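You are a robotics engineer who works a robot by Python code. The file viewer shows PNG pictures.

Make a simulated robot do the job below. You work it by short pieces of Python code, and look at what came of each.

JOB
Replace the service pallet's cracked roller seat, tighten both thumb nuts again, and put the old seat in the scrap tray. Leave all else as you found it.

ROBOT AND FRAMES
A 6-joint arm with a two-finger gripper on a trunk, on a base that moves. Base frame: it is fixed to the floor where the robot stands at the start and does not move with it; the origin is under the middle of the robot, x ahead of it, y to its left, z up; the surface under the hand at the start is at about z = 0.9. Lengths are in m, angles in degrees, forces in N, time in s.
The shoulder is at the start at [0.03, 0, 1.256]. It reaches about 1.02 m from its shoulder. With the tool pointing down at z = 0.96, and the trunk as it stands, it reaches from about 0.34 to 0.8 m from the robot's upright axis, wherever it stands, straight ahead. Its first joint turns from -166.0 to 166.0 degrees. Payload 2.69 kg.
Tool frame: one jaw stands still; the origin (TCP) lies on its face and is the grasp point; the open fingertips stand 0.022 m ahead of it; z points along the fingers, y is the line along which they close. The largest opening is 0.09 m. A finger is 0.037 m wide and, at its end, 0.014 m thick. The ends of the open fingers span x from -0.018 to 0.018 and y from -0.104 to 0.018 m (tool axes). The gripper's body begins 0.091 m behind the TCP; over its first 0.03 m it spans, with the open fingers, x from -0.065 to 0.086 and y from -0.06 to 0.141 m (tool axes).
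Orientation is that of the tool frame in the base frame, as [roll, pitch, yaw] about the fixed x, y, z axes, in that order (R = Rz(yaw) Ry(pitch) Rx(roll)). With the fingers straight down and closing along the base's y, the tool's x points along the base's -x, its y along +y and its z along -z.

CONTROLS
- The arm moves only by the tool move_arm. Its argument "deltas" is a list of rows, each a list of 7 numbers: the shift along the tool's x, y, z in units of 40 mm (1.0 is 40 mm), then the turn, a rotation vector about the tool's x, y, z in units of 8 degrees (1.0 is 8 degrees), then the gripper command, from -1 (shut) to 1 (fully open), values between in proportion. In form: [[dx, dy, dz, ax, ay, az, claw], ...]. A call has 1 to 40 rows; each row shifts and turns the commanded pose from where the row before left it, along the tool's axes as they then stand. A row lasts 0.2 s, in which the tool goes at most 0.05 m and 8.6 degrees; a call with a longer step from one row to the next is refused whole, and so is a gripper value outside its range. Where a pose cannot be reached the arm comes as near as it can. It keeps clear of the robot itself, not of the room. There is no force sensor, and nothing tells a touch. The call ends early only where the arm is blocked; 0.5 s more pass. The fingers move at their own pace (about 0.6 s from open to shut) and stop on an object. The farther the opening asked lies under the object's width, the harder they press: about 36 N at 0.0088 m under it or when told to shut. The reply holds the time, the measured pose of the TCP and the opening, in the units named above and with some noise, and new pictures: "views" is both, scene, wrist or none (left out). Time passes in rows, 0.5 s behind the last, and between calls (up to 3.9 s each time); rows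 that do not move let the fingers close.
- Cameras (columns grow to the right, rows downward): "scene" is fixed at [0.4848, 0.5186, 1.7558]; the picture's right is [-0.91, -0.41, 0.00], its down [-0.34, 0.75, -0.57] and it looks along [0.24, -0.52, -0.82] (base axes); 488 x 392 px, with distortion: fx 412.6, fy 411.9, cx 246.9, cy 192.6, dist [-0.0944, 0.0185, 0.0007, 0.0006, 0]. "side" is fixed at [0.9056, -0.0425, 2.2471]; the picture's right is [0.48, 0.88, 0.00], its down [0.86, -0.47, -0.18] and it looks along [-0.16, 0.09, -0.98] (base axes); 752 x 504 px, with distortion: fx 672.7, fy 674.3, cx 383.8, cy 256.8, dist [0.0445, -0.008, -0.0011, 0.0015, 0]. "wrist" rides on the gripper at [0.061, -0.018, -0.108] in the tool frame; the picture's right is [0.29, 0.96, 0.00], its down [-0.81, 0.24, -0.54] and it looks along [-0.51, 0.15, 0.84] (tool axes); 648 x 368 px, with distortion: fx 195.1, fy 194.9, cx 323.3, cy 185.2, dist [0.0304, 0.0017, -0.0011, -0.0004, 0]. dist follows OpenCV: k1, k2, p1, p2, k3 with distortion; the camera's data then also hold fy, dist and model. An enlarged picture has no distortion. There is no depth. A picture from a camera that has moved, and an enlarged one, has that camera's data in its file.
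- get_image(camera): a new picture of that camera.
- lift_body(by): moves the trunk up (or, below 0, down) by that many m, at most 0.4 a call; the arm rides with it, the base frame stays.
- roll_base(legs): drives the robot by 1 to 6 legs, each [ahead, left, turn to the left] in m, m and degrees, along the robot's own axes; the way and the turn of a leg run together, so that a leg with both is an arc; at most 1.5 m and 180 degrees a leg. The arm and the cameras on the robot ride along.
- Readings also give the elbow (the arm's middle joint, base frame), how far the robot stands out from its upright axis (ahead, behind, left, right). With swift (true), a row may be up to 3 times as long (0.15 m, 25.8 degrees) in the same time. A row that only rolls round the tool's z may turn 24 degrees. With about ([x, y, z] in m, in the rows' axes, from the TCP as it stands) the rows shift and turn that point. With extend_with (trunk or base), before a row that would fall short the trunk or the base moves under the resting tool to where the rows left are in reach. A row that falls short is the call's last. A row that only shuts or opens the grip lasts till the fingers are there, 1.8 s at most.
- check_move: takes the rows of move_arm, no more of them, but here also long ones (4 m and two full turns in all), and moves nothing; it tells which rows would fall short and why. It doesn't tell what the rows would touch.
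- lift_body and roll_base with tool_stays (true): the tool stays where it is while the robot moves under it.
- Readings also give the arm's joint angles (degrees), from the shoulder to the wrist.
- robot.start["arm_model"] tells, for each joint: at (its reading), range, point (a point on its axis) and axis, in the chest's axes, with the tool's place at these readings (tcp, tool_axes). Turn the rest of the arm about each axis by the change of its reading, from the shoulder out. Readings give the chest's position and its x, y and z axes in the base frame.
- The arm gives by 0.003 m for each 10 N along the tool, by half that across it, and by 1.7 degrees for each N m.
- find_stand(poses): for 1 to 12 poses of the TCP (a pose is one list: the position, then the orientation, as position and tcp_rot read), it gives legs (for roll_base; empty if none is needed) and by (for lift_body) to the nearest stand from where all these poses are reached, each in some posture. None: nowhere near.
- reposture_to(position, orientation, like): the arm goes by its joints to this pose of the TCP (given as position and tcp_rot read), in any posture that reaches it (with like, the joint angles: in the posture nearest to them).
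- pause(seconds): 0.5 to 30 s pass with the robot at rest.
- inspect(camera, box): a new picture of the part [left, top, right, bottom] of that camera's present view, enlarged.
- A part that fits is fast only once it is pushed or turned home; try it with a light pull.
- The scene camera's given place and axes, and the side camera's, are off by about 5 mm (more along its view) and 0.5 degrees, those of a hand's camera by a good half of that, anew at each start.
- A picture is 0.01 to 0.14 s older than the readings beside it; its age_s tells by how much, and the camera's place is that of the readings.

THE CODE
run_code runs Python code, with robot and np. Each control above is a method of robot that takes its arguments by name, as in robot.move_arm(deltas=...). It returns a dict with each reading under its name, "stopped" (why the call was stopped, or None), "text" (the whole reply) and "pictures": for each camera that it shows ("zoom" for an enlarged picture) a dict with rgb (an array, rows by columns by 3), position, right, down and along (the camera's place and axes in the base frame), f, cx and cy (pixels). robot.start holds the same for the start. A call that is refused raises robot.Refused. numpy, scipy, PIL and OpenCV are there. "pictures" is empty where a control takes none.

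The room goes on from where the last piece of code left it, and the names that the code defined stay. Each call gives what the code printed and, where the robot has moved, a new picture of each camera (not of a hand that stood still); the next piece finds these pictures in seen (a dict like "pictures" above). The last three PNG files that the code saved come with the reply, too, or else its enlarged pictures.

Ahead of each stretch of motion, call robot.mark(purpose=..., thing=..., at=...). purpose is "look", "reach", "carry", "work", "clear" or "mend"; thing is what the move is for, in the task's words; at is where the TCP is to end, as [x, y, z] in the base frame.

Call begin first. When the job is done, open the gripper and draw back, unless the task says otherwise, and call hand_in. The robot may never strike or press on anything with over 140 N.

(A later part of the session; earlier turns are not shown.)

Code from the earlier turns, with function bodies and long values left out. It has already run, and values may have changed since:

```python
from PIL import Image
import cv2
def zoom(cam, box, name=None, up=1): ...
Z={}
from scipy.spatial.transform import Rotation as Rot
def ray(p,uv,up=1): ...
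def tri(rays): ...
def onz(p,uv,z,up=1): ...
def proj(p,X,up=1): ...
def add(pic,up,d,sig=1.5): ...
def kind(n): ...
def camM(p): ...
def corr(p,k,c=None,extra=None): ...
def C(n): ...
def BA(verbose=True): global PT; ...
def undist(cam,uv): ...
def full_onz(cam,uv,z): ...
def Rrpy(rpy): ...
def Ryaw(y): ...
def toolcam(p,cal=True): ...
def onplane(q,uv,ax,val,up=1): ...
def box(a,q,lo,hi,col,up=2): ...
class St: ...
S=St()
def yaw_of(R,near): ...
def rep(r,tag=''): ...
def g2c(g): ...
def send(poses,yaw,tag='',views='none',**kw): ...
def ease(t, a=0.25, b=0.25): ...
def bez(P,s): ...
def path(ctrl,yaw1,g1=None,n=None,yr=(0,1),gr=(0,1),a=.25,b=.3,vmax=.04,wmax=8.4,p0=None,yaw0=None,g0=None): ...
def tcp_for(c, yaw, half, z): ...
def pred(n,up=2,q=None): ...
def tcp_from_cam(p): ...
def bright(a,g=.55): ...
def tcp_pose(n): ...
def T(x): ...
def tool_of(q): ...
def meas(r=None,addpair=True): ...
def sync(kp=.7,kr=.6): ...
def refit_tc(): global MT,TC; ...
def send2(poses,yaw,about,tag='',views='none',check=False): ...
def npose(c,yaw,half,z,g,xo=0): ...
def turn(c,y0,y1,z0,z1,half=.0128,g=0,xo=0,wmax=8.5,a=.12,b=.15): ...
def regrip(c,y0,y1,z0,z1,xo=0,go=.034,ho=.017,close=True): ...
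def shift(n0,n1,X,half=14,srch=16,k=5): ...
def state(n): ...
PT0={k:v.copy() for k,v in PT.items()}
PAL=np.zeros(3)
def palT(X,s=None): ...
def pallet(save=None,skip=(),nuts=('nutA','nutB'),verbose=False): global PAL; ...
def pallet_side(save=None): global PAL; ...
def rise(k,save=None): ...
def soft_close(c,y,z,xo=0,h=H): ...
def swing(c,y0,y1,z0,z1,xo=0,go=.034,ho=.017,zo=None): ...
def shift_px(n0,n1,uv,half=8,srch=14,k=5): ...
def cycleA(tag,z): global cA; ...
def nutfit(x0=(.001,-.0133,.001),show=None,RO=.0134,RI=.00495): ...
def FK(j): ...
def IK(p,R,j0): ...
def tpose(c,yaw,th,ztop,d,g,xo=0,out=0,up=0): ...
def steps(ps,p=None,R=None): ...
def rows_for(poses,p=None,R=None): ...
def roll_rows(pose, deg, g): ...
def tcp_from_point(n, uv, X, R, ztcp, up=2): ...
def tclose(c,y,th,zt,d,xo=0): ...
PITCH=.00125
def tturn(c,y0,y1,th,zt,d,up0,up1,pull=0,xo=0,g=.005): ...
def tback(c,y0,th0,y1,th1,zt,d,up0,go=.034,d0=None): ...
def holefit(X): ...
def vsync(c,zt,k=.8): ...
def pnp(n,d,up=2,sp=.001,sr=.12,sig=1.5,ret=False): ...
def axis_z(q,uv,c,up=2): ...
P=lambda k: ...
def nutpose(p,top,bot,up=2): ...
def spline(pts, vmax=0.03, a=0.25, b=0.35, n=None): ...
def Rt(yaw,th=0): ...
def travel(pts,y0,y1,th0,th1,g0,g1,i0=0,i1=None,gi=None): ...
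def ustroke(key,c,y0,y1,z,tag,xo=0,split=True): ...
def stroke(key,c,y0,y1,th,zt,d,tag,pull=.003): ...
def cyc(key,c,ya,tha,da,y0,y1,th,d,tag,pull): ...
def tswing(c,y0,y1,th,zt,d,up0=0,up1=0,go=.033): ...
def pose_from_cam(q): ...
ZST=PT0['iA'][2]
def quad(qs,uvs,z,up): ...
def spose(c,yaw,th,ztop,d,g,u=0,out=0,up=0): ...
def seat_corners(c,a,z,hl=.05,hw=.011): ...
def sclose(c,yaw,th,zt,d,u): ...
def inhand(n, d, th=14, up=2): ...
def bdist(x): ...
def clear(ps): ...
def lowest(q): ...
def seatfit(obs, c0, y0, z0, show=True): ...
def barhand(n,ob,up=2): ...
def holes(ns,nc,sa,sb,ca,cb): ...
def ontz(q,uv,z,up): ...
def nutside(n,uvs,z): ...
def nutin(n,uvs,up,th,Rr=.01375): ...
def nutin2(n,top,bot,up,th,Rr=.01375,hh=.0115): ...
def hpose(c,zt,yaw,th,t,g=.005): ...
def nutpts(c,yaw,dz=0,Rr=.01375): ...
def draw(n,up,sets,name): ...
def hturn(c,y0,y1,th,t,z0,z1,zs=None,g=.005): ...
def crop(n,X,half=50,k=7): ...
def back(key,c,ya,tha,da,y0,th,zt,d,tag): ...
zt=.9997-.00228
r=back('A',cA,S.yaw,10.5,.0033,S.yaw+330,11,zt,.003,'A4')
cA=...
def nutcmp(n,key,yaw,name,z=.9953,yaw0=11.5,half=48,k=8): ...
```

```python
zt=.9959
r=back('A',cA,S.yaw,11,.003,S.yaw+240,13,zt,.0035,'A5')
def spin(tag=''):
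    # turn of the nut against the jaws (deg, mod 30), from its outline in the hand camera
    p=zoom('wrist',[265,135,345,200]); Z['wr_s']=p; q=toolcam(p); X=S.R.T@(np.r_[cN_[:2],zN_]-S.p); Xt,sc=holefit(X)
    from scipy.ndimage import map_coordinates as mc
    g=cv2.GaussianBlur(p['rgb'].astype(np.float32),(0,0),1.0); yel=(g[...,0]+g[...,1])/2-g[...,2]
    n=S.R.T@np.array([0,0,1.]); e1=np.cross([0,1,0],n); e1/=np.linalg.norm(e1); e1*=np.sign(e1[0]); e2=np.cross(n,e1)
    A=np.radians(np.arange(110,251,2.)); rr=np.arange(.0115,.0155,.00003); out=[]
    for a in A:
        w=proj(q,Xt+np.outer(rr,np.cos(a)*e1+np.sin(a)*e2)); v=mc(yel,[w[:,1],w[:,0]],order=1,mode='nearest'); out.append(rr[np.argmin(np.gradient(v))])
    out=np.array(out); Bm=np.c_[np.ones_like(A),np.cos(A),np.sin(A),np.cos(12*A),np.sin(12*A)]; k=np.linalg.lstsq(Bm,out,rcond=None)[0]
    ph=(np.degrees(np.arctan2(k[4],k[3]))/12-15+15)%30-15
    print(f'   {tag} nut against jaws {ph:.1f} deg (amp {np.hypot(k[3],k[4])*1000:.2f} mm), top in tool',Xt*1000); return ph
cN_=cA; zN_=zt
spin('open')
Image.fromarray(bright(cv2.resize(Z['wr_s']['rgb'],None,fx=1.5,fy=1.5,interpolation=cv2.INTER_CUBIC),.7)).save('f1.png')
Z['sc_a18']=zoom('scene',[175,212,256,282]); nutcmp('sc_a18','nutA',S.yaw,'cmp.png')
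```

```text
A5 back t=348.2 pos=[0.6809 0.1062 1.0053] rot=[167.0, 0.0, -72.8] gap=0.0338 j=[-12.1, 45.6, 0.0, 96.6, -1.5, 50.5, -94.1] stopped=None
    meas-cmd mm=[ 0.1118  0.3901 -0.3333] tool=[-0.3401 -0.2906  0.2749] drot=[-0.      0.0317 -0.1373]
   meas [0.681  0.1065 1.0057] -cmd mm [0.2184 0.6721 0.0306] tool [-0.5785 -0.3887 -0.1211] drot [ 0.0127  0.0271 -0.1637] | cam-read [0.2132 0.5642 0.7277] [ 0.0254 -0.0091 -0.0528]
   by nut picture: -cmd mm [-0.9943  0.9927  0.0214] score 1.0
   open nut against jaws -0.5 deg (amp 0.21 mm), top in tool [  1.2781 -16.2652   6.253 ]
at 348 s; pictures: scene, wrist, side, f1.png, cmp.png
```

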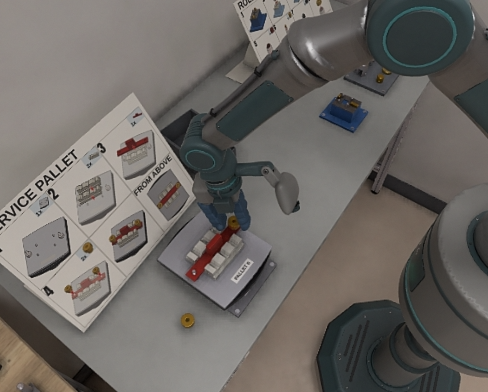

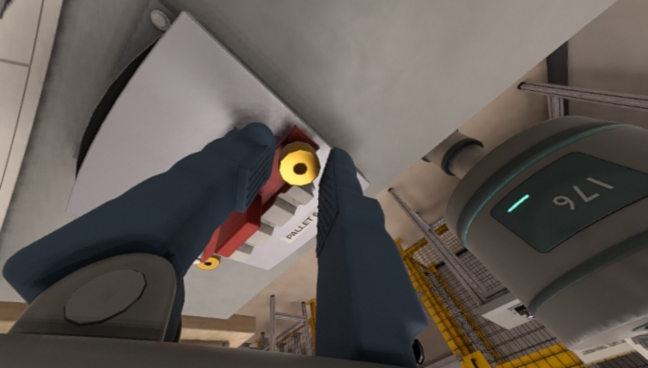

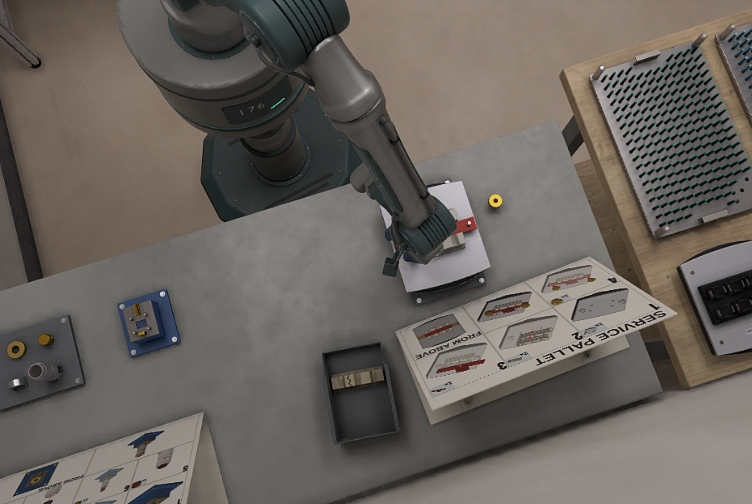

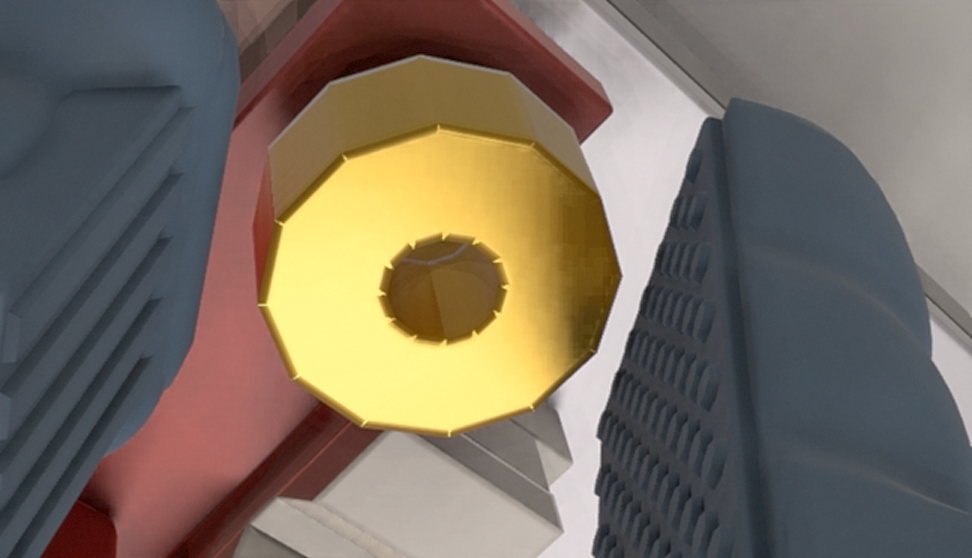

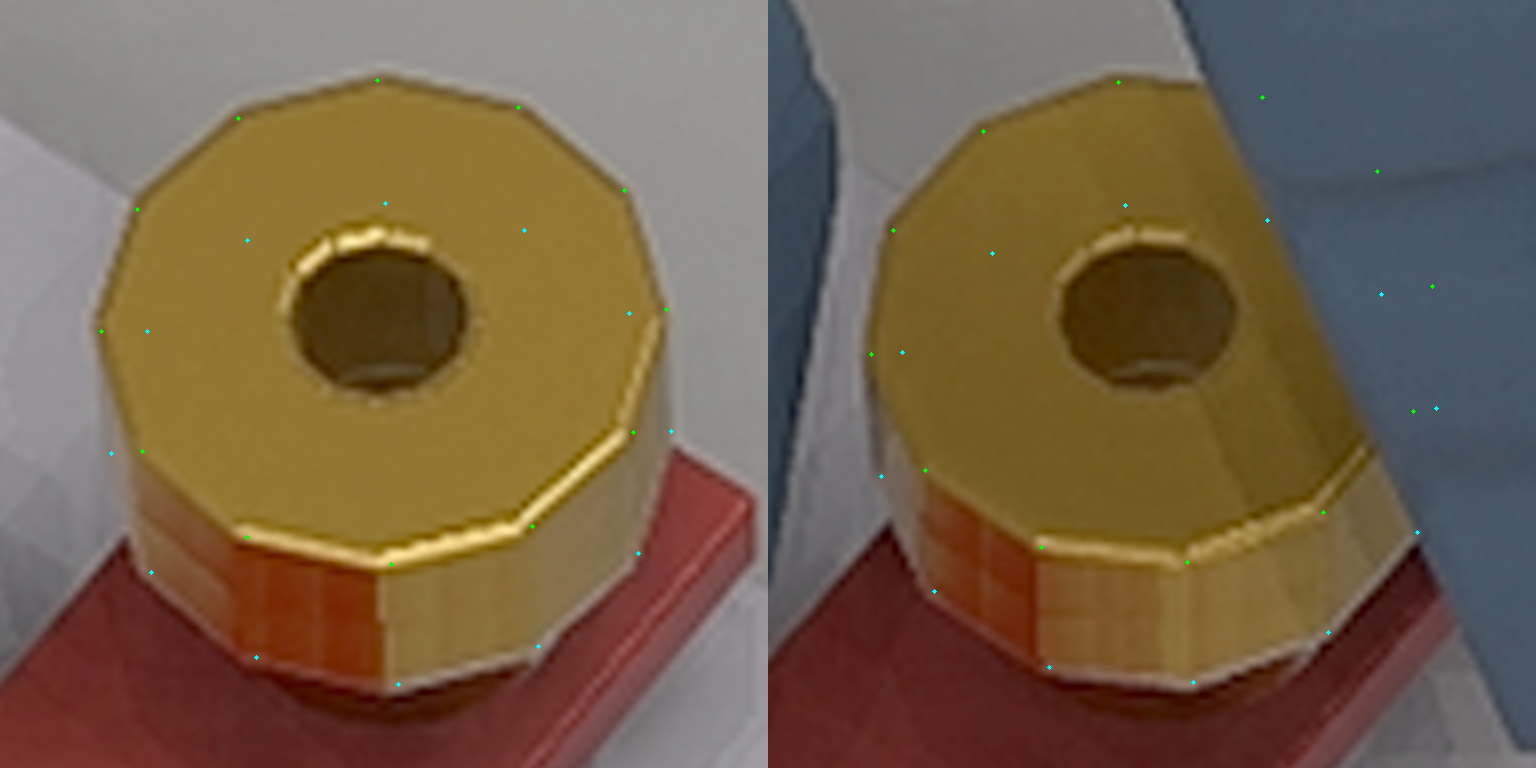

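```python
rise('nutA')
y0=S.yaw; GL=.0225
ps=[tpose(cA,y0,13,zt,.0035,g,0,o) for g,o in((.0305,.0004),(.0305,-.0001),(.026,-.0001),(GL,-.0001),(GL,0))]
robot.mark(purpose='work',thing='thumb nut',at=ps[-1][0].tolist())
r=send(ps,y0,'A5 close'); p,R=meas(); tip=(p+R[:,2]*.022)[2]-.0005; print('tip over seats',(tip-ZST)*1000); spin('closed')
def seg(key,c,dy,th,zt,d,g,tag,up=0):
    y0=S.yaw; y1=y0-dy; global zN_
    n=int(np.ceil(dy/8.45))+(1 if dy>8.45 else 0); w=np.ones(n)
    if n>2: w[0]=w[-1]=.5
    s=np.cumsum(w)/w.sum(); ps=[tpose(c,y0-dy*x,th,zN_,d,g,0,0,up-PITCH*dy*x/360) for x in s]
    robot.mark(purpose='work',thing='thumb nut' if key=='A' else 'second thumb nut',at=ps[-1][0].tolist())
    r=send(ps,y1,tag); zN_-=PITCH*dy/360; p,R=meas(); pallet_side(); spin(tag); return r
if .0245<r['finger_gap']<.0285 and tip>ZST+.0002:
    r=seg('A',cA,80,13,zt,.0035,GL,'A5a')
    Image.fromarray(bright(cv2.resize(Z['wr_s']['rgb'],None,fx=1.5,fy=1.5,interpolation=cv2.INTER_CUBIC),.7)).save('f1.png')
    Z['sc_a19']=zoom('scene',[175,212,256,282]); nutcmp('sc_a19','nutA',S.yaw,'cmp.png')
```

```text
nutA rise mm 0.29 side px 0.03 match 0.93
A5 close t=350.2 pos=[0.683  0.1058 1.0048] rot=[166.9, 0.0, -72.8] gap=0.027 j=[-12.1, 46.0, 0.0, 95.9, -1.5, 51.0, -94.0] stopped=None
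    meas-cmd mm=[-0.1782 -0.7433  0.1667] tool=[ 0.6584  0.416  -0.0751] drot=[-0.1     0.0318 -0.1373]
   meas [0.6839 0.107  1.0046] -cmd mm [ 0.6837  0.4478 -0.0125] tool [-0.2276 -0.7677 -0.1644] drot [-0.0935  0.0489 -0.1168] | cam-read [ 1.7239  2.3824 -0.3585] [0.0129 0.0342 0.0409]
tip over seats 1.550777548172122
   closed nut against jaws -0.1 deg (amp 0.17 mm), top in tool [  0.9679 -13.2408   5.9061]
A5a t=352.7 pos=[0.689  0.1197 1.0044] rot=[167.2, -0.3, -152.6] gap=0.027 j=[-7.6, 43.3, 0.0, 102.0, 18.5, 40.6, -34.5] stopped=None
    meas-cmd mm=[ 0.1675 -0.2021  0.0445] tool=[-0.0573 -0.2397 -0.101 ] drot=[ 0.2009  0.3685 -0.2654]
   meas [0.6894 0.1196 1.0045] -cmd mm [ 0.6137 -0.3454  0.1706] tool [-0.3893 -0.5334 -0.2982] drot [ 0.2364  0.3956 -0.27  ] | cam-read [ 0.8922 -0.2866  0.2522] [ 0.0709  0.0542 -0.0092]
pallet dx,dy mm [-0.9219 -0.2784] rot -0.87 ['cFB', 'cFA'] res 0.04  A [0.694  0.1099] B [0.7222 0.2433]
   A5a nut against jaws 3.6 deg (amp 0.16 mm), top in tool [  1.6244 -13.1108   5.9361]
at 353 s; pictures: scene, wrist, side, f1.png, cmp.png
```

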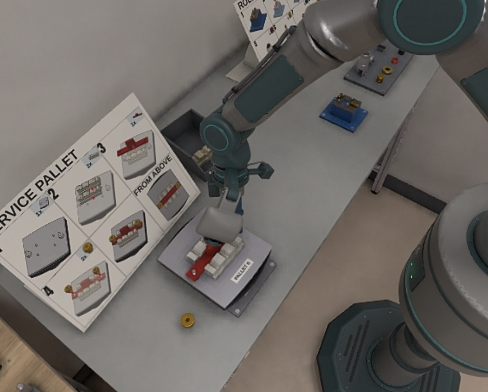

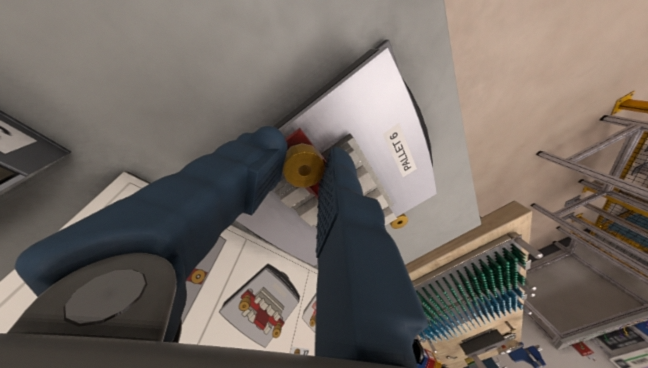

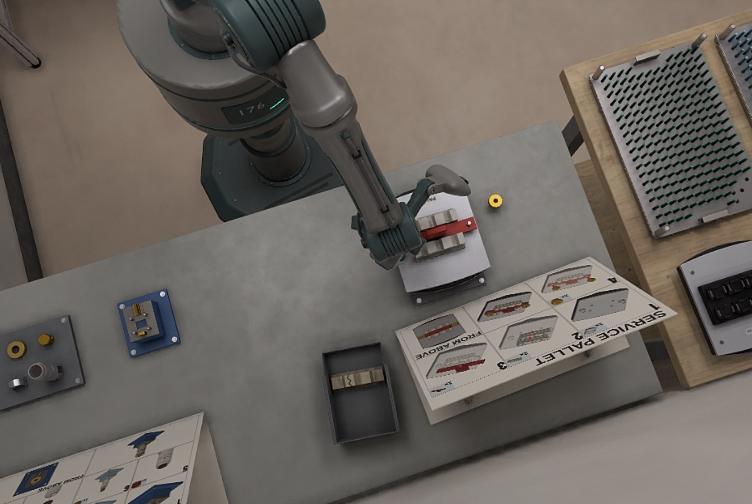

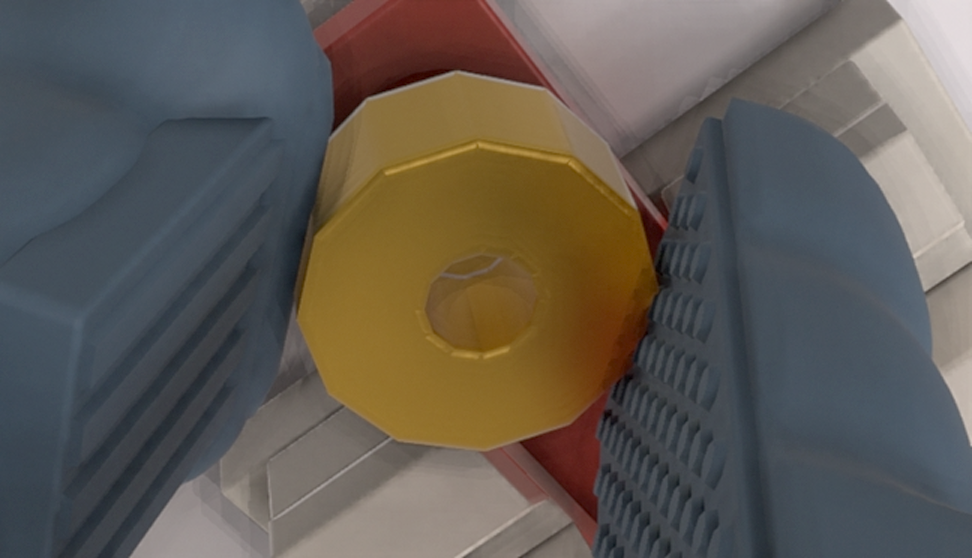

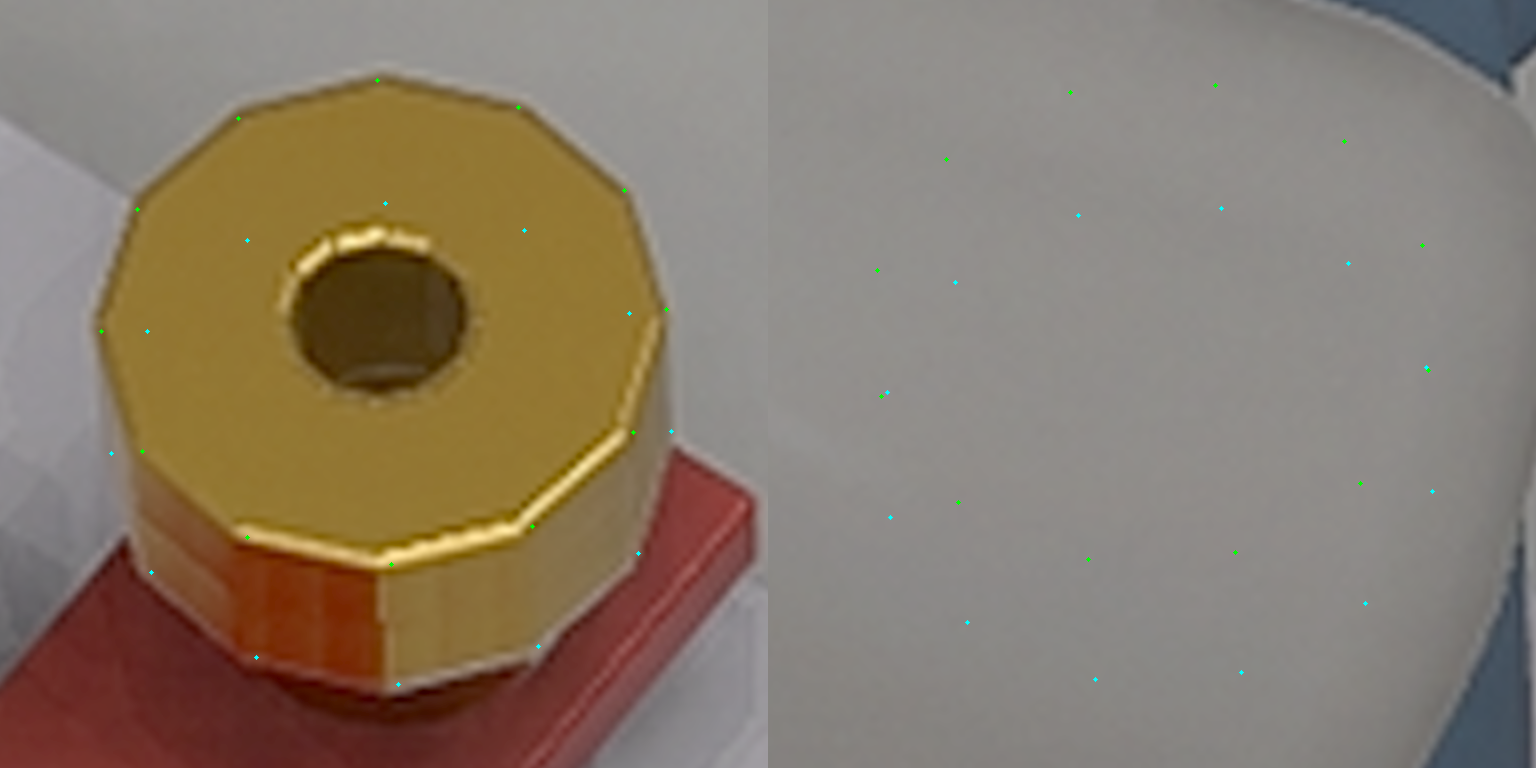

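```python
xn=nutin('wr_s',[(478,141),(573,156),(639,210),(660,287),(570,425),(487,450),(397,441),(327,391),(299,315),(315,237),(386,170)],1.5,12.8)
from scipy.ndimage import map_coordinates as mc
from scipy.optimize import minimize
def spin(tag='',save='f1.png'):
    # turn of the nut against the jaws (deg, mod 30): edge fit of its 12-sided head in the hand camera
    p=zoom('wrist',[265,135,345,200]); Z['wr_s']=p; q=toolcam(p); X=S.R.T@(np.r_[cN_[:2],zN_]-S.p)
    g=cv2.GaussianBlur(p['rgb'].astype(np.float32),(0,0),1.0)
    G=np.sqrt((cv2.Sobel(g,cv2.CV_32F,1,0)**2+cv2.Sobel(g,cv2.CV_32F,0,1)**2).sum(2)); G=np.tanh(G/60)
    n=S.R.T@np.array([0,0,-1.]); e1=np.array([1.,0,0]); e1-=n*(n@e1); e1/=np.linalg.norm(e1); e2=np.cross(n,e1)
    def pts(y):
        c=X+(y[0]*e1+y[1]*e2+y[3]*n)*1e-3; out=[]
        a=np.radians(y[2]+15+30*np.arange(13)); V=.0139*(np.outer(np.cos(a),e1)+np.outer(np.sin(a),e2))
        for i in range(12):
            m=np.cos(np.radians(30+30*i)); L=V[i]+np.outer(np.linspace(0,1,9),V[i+1]-V[i])
            if m<-.3: out.append(c+L)
            if m>.3: out.append(c+L+n*.0117)
        return np.concatenate(out)
    def cost(y,Gm):
        w=proj(q,pts(y)); return -mc(Gm,[w[:,1],w[:,0]],order=1,mode='nearest').mean()+.01*y[3]**2
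    G2=cv2.GaussianBlur(G,(0,0),3)
    y=min(([i,j,k,0] for i in np.arange(-2.5,2.6,.5) for j in np.arange(-2,2.1,.5) for k in(-10,0,10)),key=lambda y:cost(y,G2))
    best=None
    for k in(-12,-6,0,6,12):
        y0=np.array([y[0],y[1],k,0.]); s=minimize(cost,y0,args=(G,),method='Nelder-Mead',options=dict(initial_simplex=np.vstack([y0,y0+np.diag([.3,.3,2,.3])])))
        if best is None or s.fun<best.fun: best=s
    y=best.x; ph=(y[2]+15)%30-15
    im=bright(cv2.resize(p['rgb'],None,fx=1.5,fy=1.5,interpolation=cv2.INTER_CUBIC),.7).copy()
    for uv in proj(q,pts(y),1.5): cv2.circle(im,(int(round(uv[0])),int(round(uv[1]))),1,(0,255,0),-1)
    Image.fromarray(im).save(save)
    print(f'   {tag} nut against jaws {ph:.1f} deg, offset mm {y[[0,1,3]]}, fit {-best.fun:.2f}'); return ph
spin('A5a')
```

```text
nut top in tool mm [  1.9787 -13.15     4.4363] spin 0.1689928152409177 tilt [12.9306  0.1405] rms 1.8688193307396315
   A5a nut against jaws -0.1 deg, offset mm [ 1.5579 -0.3467 -0.7609], fit 0.90
at 353 s; pictures: f1.png
```

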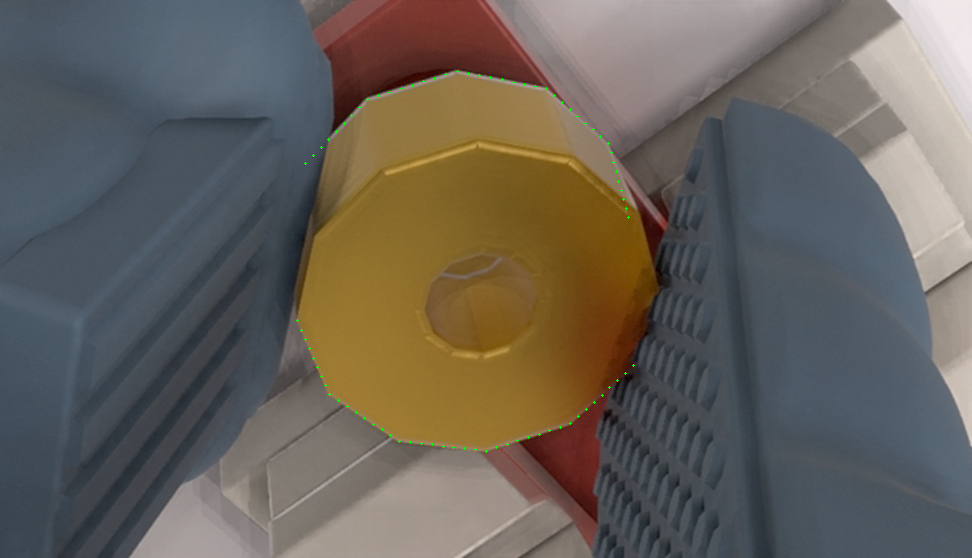

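```python
def seg(key,c,dy,th,d,g,tag,up=0,xo=0):
    y0=S.yaw; y1=y0-dy; global zN_
    n=int(np.ceil(dy/8.45))+(1 if dy>8.45 else 0); w=np.ones(n)
    if n>2: w[0]=w[-1]=.5
    s=np.cumsum(w)/w.sum(); ps=[tpose(c,y0-dy*x,th,zN_,d,g,xo,0,up-PITCH*dy*x/360) for x in s]
    robot.mark(purpose='work',thing='thumb nut' if key=='A' else 'second thumb nut',at=ps[-1][0].tolist())
    P0=PAL.copy(); r=send(ps,y1,tag); zN_-=PITCH*dy/360; p,R=meas(); pallet_side(); ph=spin(tag)
    return r,ph,np.degrees(PAL[2]-P0[2])
xoA=.001; cA2=cA+Ryaw(S.yaw)[:2,0]*xoA; cN_=cA2
for i in range(2):
    r,ph,dp=seg('A',cA2,23,13,.0035,GL,f'A5b{i}',xo=xoA)
    print(i,S.yaw,ph,dp,r['finger_gap'])
    if abs(ph)>1.5 or abs(dp)>.5 or r['stopped']: break
```

```text
A5b0 t=353.8 pos=[0.6935 0.1208 1.0045] rot=[167.1, 0.2, -175.7] gap=0.027 j=[-7.2, 41.7, 0.0, 105.6, 23.3, 33.9, -16.7] stopped=None
    meas-cmd mm=[0.2262 0.0751 0.2244] tool=[-0.231   0.1079 -0.2054] drot=[ 0.0996 -0.1409 -0.2796]
   meas [0.6935 0.1209 1.0042] -cmd mm [ 0.2203  0.1467 -0.0529] tool [-0.2301  0.1155  0.0809] drot [ 0.1899 -0.1354 -0.3236] | cam-read [-0.0119  0.1431 -0.5544] [ 0.1805  0.0114 -0.0881]
pallet dx,dy mm [-0.9219 -0.2784] rot -0.87 ['cFB', 'cFA'] res 0.04  A [0.694  0.1099] B [0.7222 0.2433]
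   A5b0 nut against jaws -0.0 deg, offset mm [ 0.6305 -0.3331 -0.7328], fit 0.89
0 184.05906313127798 -0.046550961635905 0.0 0.027
A5b1 t=355.0 pos=[0.6982 0.1199 1.0042] rot=[167.3, 0.1, 161.5] gap=0.027 j=[-7.7, 40.4, 0.0, 108.6, 25.4, 27.3, 3.9] stopped=None
    meas-cmd mm=[0.5165 0.1532 0.0042] tool=[-0.4388  0.3055  0.0662] drot=[ 0.2996  0.0006 -0.4521]
   meas [0.698  0.1195 1.0041] -cmd mm [ 0.3541 -0.1977 -0.0694] tool [-0.3991 -0.0858  0.0514] drot [ 0.2756  0.0472 -0.4545] | cam-read [-0.3247 -0.7017 -0.1472] [-0.0484  0.0931 -0.0049]
pallet dx,dy mm [-0.9443 -0.2528] rot -0.90 ['cNB', 'cFB', 'cFA'] res 0.05  A [0.6939 0.1099] B [0.7223 0.2433]
   A5b1 nut against jaws -1.4 deg, offset mm [ 0.8658 -0.2904 -0.6835], fit 0.90
1 161.05906313127798 -1.3515165988984794 -0.03203808820224616 0.027
at 355 s; pictures: scene, wrist, side, f1.png
```

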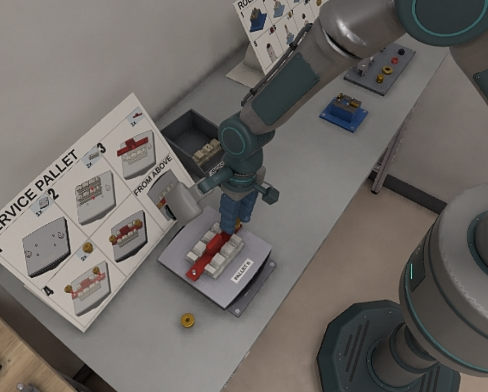

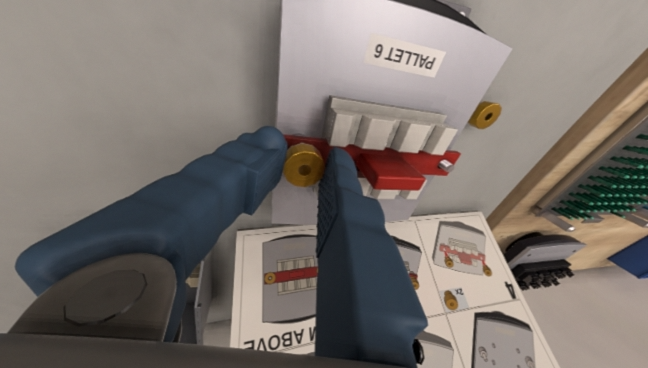

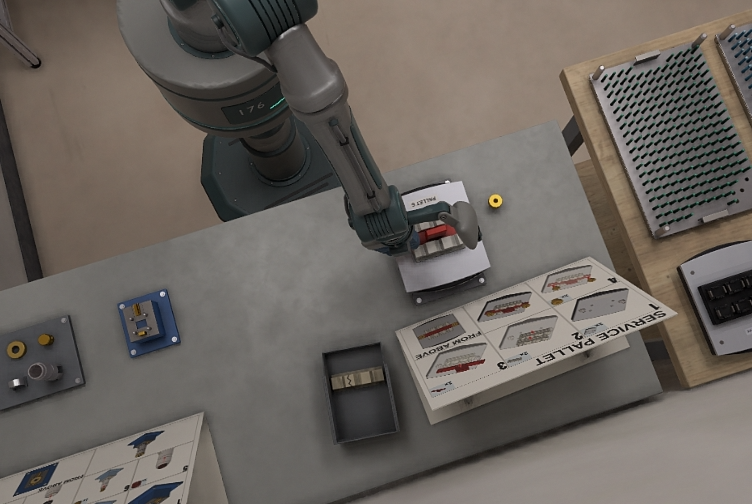

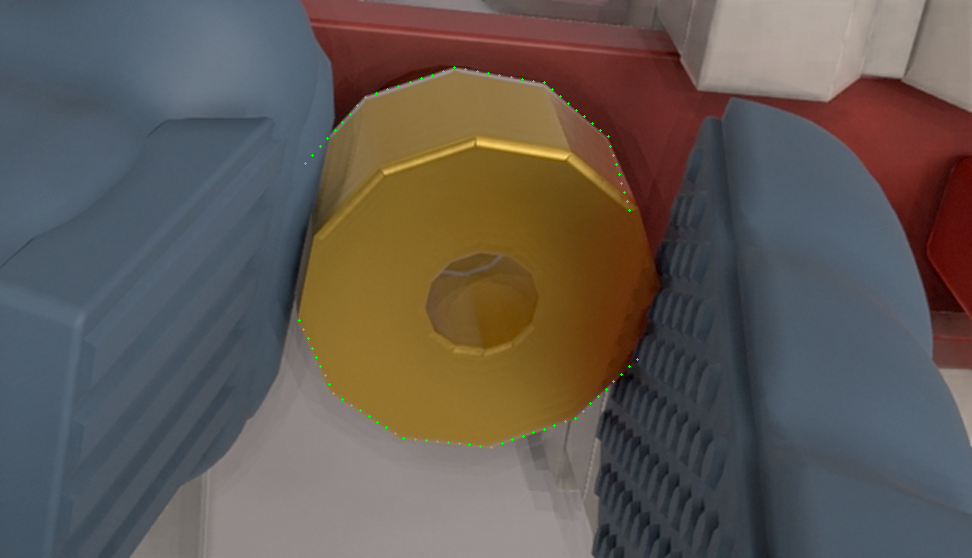

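```python
ps=[tpose(cA2,S.yaw,13,zN_,.0035,g,xoA) for g in (.015,.005)]
P0=PAL.copy()
ps+=[tpose(cA2,S.yaw-dy,13,zN_,.0035,.005,xoA) for dy in (2.5,5)]
robot.mark(purpose='work',thing='thumb nut',at=ps[-1][0].tolist())
r=send(ps,S.yaw-5,'A snug'); p,R=meas(); pallet_side(); ph=spin('snug'); print(S.yaw,np.degrees(PAL[2]-P0[2]))
```

```text
A snug t=356.5 pos=[0.6974 0.1192 1.0051] rot=[167.2, 0.0, 156.7] gap=0.0264 j=[-7.9, 40.2, 0.0, 109.2, 25.7, 26.0, 8.4] stopped=None
    meas-cmd mm=[-1.1679 -0.1058  0.9042] tool=[ 1.0245 -0.3525 -1.0094] drot=[ 0.2     0.1431 -0.6248]
   meas [0.6979 0.1197 1.0047] -cmd mm [-0.7134  0.4009  0.4791] tool [ 0.8147  0.1827 -0.4496] drot [ 0.1634  0.1844 -0.6325] | cam-read [ 0.9089  1.0133 -0.8502] [-0.0737  0.0821 -0.0157]
pallet dx,dy mm [-0.9443 -0.2528] rot -0.90 ['cNB', 'cFB', 'cFA'] res 0.05  A [0.6939 0.1099] B [0.7223 0.2433]
   snug nut against jaws -1.1 deg, offset mm [ 0.8419 -0.1289 -0.6602], fit 0.90
156.05906313127798 0.0
at 356 s; pictures: scene, wrist, side, f1.png
```

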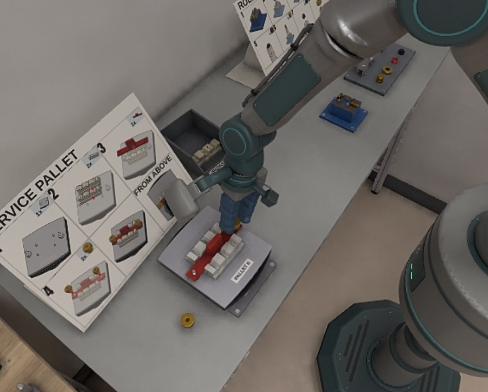

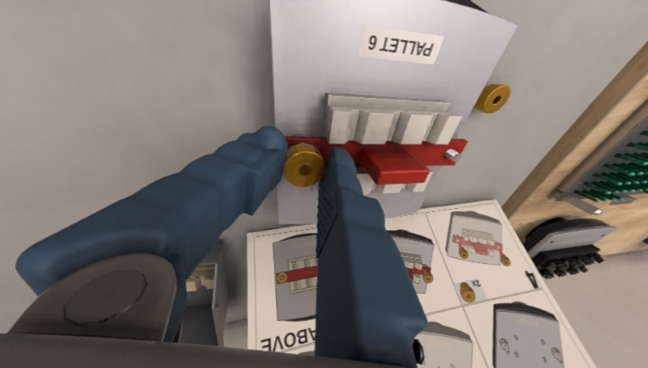

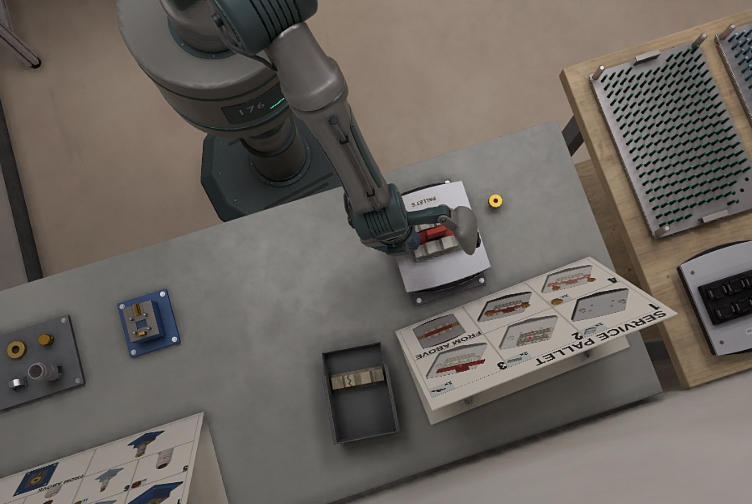

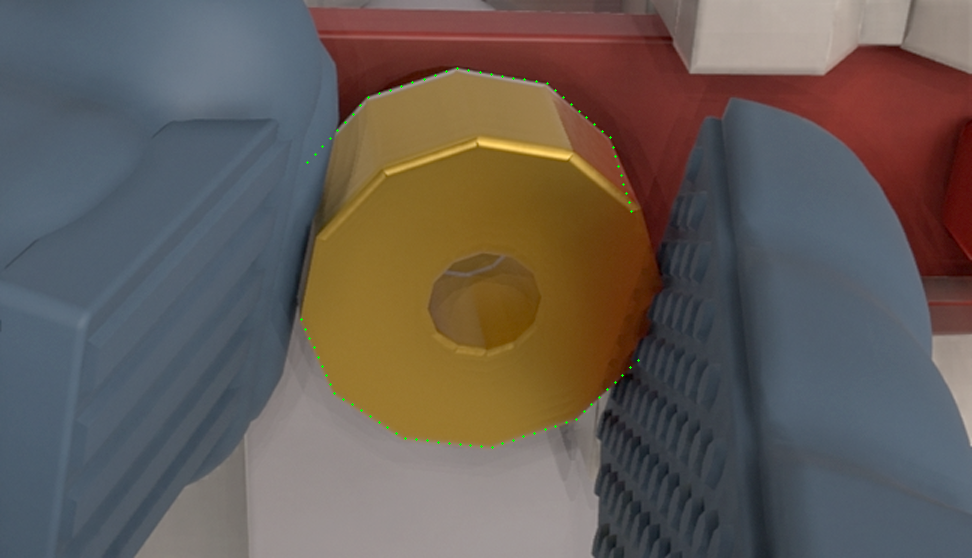

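```python
LOG=[]
for i in range(4):
    r,ph,dp=seg('A',cA2,6,13,.0035,.005,f'A snug{i}',xo=xoA)
    lag=-np.degrees(Rot.from_matrix(S.R.T@Rrpy(r['tcp_rot'])).as_rotvec())[2]
    LOG.append((round(S.yaw,1),round(lag,2),round(ph,1),round(S.yaw+lag-ph,1),round(dp,2),r['finger_gap'])); print(LOG[-1])
    if abs(ph)>4 or abs(dp)>.4 or lag>1.3 or r['stopped']: break
print(LOG)
```

```text
A snug0 t=357.0 pos=[0.6994 0.1194 1.0044] rot=[167.2, 0.0, 150.8] gap=0.0264 j=[-8.1, 39.9, 0.0, 109.8, 25.3, 24.4, 14.6] stopped=None
    meas-cmd mm=[-0.1733  0.7227  0.2251] tool=[ 0.5109  0.5765 -0.0979] drot=[ 0.2     0.1654 -0.7222]
   meas [0.6995 0.119  1.0045] -cmd mm [-0.1113  0.3672  0.3142] tool [ 0.2797  0.3266 -0.2471] drot [ 0.1731  0.2526 -0.8095] | cam-read [ 0.1241 -0.7108  0.1783] [-0.0547  0.1737 -0.1749]
pallet dx,dy mm [-0.922  -0.2299] rot -0.88 ['cNB', 'cFB', 'cFA'] res 0.05  A [0.694  0.1099] B [0.7223 0.2433]
   A snug0 nut against jaws -1.1 deg, offset mm [ 0.8317 -0.1207 -0.6631], fit 0.91
(np.float64(150.1), np.float64(0.72), np.float64(-1.1), np.float64(151.9), np.float64(0.01), 0.0264)
A snug1 t=357.7 pos=[0.7003 0.1178 1.0043] rot=[167.3, 0.0, 144.8] gap=0.0264 j=[-8.5, 39.6, 0.0, 110.5, 24.4, 22.6, 21.7] stopped=None
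    meas-cmd mm=[-0.2076 -0.1472  0.1459] tool=[ 0.0817 -0.2021 -0.1964] drot=[ 0.3     0.1648 -0.7224]
   meas [0.7007 0.1174 1.0048] -cmd mm [ 0.2233 -0.5611  0.6244] tool [-0.5102 -0.1745 -0.6811] drot [ 0.2707  0.2145 -0.746 ] | cam-read [ 0.862  -0.8278  0.957 ] [-0.0591  0.0989 -0.0476]
pallet dx,dy mm [-0.922  -0.2299] rot -0.88 ['cNB', 'cFB', 'cFA'] res 0.05  A [0.694  0.1099] B [0.7223 0.2433]
   A snug1 nut against jaws -1.1 deg, offset mm [ 0.8229 -0.1137 -0.625 ], fit 0.91
(np.float64(144.1), np.float64(0.72), np.float64(-1.1), np.float64(145.9), np.float64(0.0), 0.0264)
A snug2 t=358.2 pos=[0.7014 0.118  1.0057] rot=[167.2, 0.2, 138.5] gap=0.0264 j=[-8.8, 39.3, 0.0, 111.3, 23.1, 20.8, 29.3] stopped=None
    meas-cmd mm=[0.0395 0.8765 1.5667] tool=[ 0.5564  1.0134 -1.374 ] drot=[ 0.1992 -0.0965 -0.4745]
   meas [0.7014 0.1176 1.0052] -cmd mm [0.0758 0.4312 1.0254] tool [ 0.2318  0.5925 -0.9156] drot [ 0.2008 -0.0502 -0.5212] | cam-read [ 0.0726 -0.8906 -1.0826] [ 0.0027  0.0926 -0.0936]
pallet dx,dy mm [-0.922  -0.2299] rot -0.88 ['cNB', 'cFB', 'cFA'] res 0.05  A [0.694  0.1099] B [0.7223 0.2433]
   A snug2 nut against jaws -1.5 deg, offset mm [ 0.8397 -0.1151 -0.6532], fit 0.90
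(np.float64(138.1), np.float64(0.47), np.float64(-1.5), np.float64(140.0), np.float64(0.0), 0.0264)
A snug3 t=358.8 pos=[0.7018 0.1175 1.0044] rot=[167.3, 0.1, 132.9] gap=0.0264 j=[-9.3, 39.1, 0.0, 111.7, 21.0, 19.4, 37.1] stopped=None
    meas-cmd mm=[-0.3226  1.2849  0.2876] tool=[ 1.1701  0.67   -0.1404] drot=[ 0.2993  0.0895 -0.8421]
   meas [0.702  0.1173 1.0044] -cmd mm [-0.1431  1.062   0.3097] tool [ 0.8843  0.6594 -0.1656] drot [ 0.2774  0.0088 -0.9014] | cam-read [ 0.359  -0.4458  0.0442] [-0.0425 -0.1621 -0.1182]
pallet dx,dy mm [-0.922  -0.2299] rot -0.88 ['cNB', 'cFB', 'cFA'] res 0.05  A [0.694  0.1099] B [0.7223 0.2433]
   A snug3 nut against jaws -1.4 deg, offset mm [ 0.8374 -0.1206 -0.6147], fit 0.90
(np.float64(132.1), np.float64(0.84), np.float64(-1.4), np.float64(134.3), np.float64(0.0), 0.0264)
[('A snug0', {'stopped': None, 'text': "time_s: 357.0\nposition: [0.6994, 0.1194, 1.0044]\ntcp_rot: [167.2, 0.0, 150.8]\nfinger_gap: 0.0264\njoint angles: [-8.1, 39.9, 0.0, 109.8, 25.3, 24.4, 14.6]\nelbow: [0.4479, 0.0408, 1.54]\njoints allow a turn about the tool's z of: [150.0, -180.0]\ntrunk travel left (down, up): [-0.325, 0.215]\nrobot x, y, heading: [0.1333, -0.0007, -0.1]\nstands out: [0.686, 0.27, 0.27, 0.27]\nchest position: [0.1359, 0.0012, 1.2558]\nchest axes: [[1.0, 0.0, -0.0028], [0.0, 1.0, -0.0003], [0.0028, 0.0003, 1.0]]", 'time_s': 357.0, 'position': [0.6994, 0.1194, 1.0044], 'tcp_rot': [167.2, 0.0, 150.8], 'finger_gap': 0.0264, 'joint angles': [-8.1, 39.9, 0.0, 109.8, 25.3, 24.4, 14.6], 'elbow': [0.4479, 0.0408, 1.54], "joints allow a turn about the tool's z of": [150.0, -180.0], 'trunk travel left (down, up)': [-0.325, 0.215], 'robot x, y, heading': [0.1333, -0.0007, -0.1], 'stands out': [0.686, 0.27, 0.27, 0.27], 'chest position': [0.1359, 0.0012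, 1.2558], 'chest axes': [[1.0, 0.0, -0.0028], [0.0, 1.0, -0.0003], [0.0028, 0.0003, 1.0]]}, array([0.6996, 0.1187, 1.0042]), np.float64(150.05906313127798)), (np.float64(150.1), np.float64(0.72), np.float64(-1.1), np.float64(151.9), np.float64(0.01), 0.0264), ('A snug1', {'stopped': None, 'text': "time_s: 357.7\nposition: [0.7003, 0.1178, 1.0043]\ntcp_rot: [167.3, 0.0, 144.8]\nfinger_gap: 0.0264\njoint angles: [-8.5, 39.6, 0.0, 110.5, 24.4, 22.6, 21.7]\nelbow: [0.4482, 0.0437, 1.5438]\njoints allow a turn about the tool's z of: [150.0, -190.0]\ntrunk travel left (down, up): [-0.325, 0.215]\nrobot x, y, heading: [0.1333, -0.0007, -0.1]\nstands out: [0.693, 0.27, 0.27, 0.27]\nchest position: [0.136, 0.001, 1.2558]\nchest axes: [[1.0, -0.0001, -0.0029], [0.0001, 1.0, -0.0002], [0.0029, 0.0002, 1.0]]", 'time_s': 357.7, 'position': [0.7003, 0.1178, 1.0043], 'tcp_rot': [167.3, 0.0, 144.8], 'finger_gap': 0.0264, 'joint angles': [-8.5, 39.6, 0.0, 110.5, 24.4, 22.6, 21.7], 'elbow': [0.4482, 0.0437, 1.5438], "joints allow a turn about the tool's z of": [150.0, -190.0], 'trunk travel left (down, up)': [-0.325, 0.215], 'robot x, y, heading': [0.1333, -0.0007, -0.1], 'stands out': [0.693, 0.27, 0.27, 0.27], 'chest position': [0.136, 0.001, 1.2558], 'chest axes': [[1.0, -0.0001, -0.0029], [0.0001, 1.0, -0.0002], [0.0029, 0.0002, 1.0]]}, array([0.7005, 0.1179, 1.0042]), np.float64(144.05906313127798)), (np.float64(144.1), np.float64(0.72), np.float64(-1.1), np.float64(145.9), np.float64(0.0), 0.0264), ('A snug2', {'stopped': None, 'text': "time_s: 358.2\nposition: [0.7014, 0.118, 1.0057]\ntcp_rot: [167.2, 0.2, 138.5]\nfinger_gap: 0.0264\njoint angles: [-8.8, 39.3, 0.0, 111.3, 23.1, 20.8, 29.3]\nelbow: [0.4451, 0.0438, 1.5498]\njoints allow a turn about the tool's z of: [140.0, -200.0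]\ntrunk travel left (down, up): [-0.325, 0.215]\nrobot x, y, heading: [0.1333, -0.0007, -0.1]\nstands out: [0.698, 0.27, 0.27, 0.27]\nchest position: [0.136, 0.0014, 1.2558]\nchest axes: [[1.0, 0.0, -0.0029], [0.0, 1.0, -0.0005], [0.0029, 0.0005, 1.0]]", 'time_s': 358.2, 'position': [0.7014, 0.118, 1.0057], 'tcp_rot': [167.2, 0.2, 138.5], 'finger_gap': 0.0264, 'joint angles': [-8.8, 39.3, 0.0, 111.3, 23.1, 20.8, 29.3], 'elbow': [0.4451, 0.0438, 1.5498], "joints allow a turn about the tool's z of": [140.0, -200.0], 'trunk travel left (down, up)': [-0.325, 0.215], 'robot x, y, heading': [0.1333, -0.0007, -0.1], 'stands out': [0.698, 0.27, 0.27, 0.27], 'chest position': [0.136, 0.0014, 1.2558], 'chest axes': [[1.0, 0.0, -0.0029], [0.0, 1.0, -0.0005], [0.0029, 0.0005, 1.0]]}, array([0.7014, 0.1171, 1.0041]), np.float64(138.05906313127798)), (np.float64(138.1), np.float64(0.47), np.float64(-1.5), np.float64(140.0), np.float64(0.0), 0.0264), ('A snug3', {'stopped': None, 'text': "time_s: 358.8\nposition: [0.7018, 0.1175, 1.0044]\ntcp_rot: [167.3, 0.1, 132.9]\nfinger_gap: 0.0264\njoint angles: [-9.3, 39.1, 0.0, 111.7, 21.0, 19.4, 37.1]\nelbow: [0.4454, 0.0488, 1.5456]\njoints allow a turn about the tool's z of: [130.0, -210.0]\ntrunk travel left (down, up): [-0.325, 0.215]\nrobot x, y, heading: [0.1333, -0.0007, -0.1]\nstands out: [0.702, 0.27, 0.27, 0.27]\nchest position: [0.1359, 0.0013, 1.2558]\nchest axes: [[1.0, -0.0001, -0.0028], [0.0001, 1.0, -0.0004], [0.0028, 0.0004, 1.0]]", 'time_s': 358.8, 'position': [0.7018, 0.1175, 1.0044], 'tcp_rot': [167.3, 0.1, 132.9], 'finger_gap': 0.0264, 'joint angles': [-9.3, 39.1, 0.0, 111.7, 21.0, 19.4, 37.1], 'elbow': [0.4454, 0.0488, 1.5456], "joints allow a turn about the tool's z of": [130.0, -210.0], 'trunk travel left (down, up)':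 [-0.325, 0.215], 'robot x, y, heading': [0.1333, -0.0007, -0.1], 'stands out': [0.702, 0.27, 0.27, 0.27], 'chest position': [0.1359, 0.0013, 1.2558], 'chest axes': [[1.0, -0.0001, -0.0028], [0.0001, 1.0, -0.0004], [0.0028, 0.0004, 1.0]]}, array([0.7021, 0.1162, 1.0041]), np.float64(132.05906313127798)), (np.float64(132.1), np.float64(0.84), np.float64(-1.4), np.float64(134.3), np.float64(0.0), 0.0264)]
at 359 s; pictures: scene, wrist, side, f1.png
```

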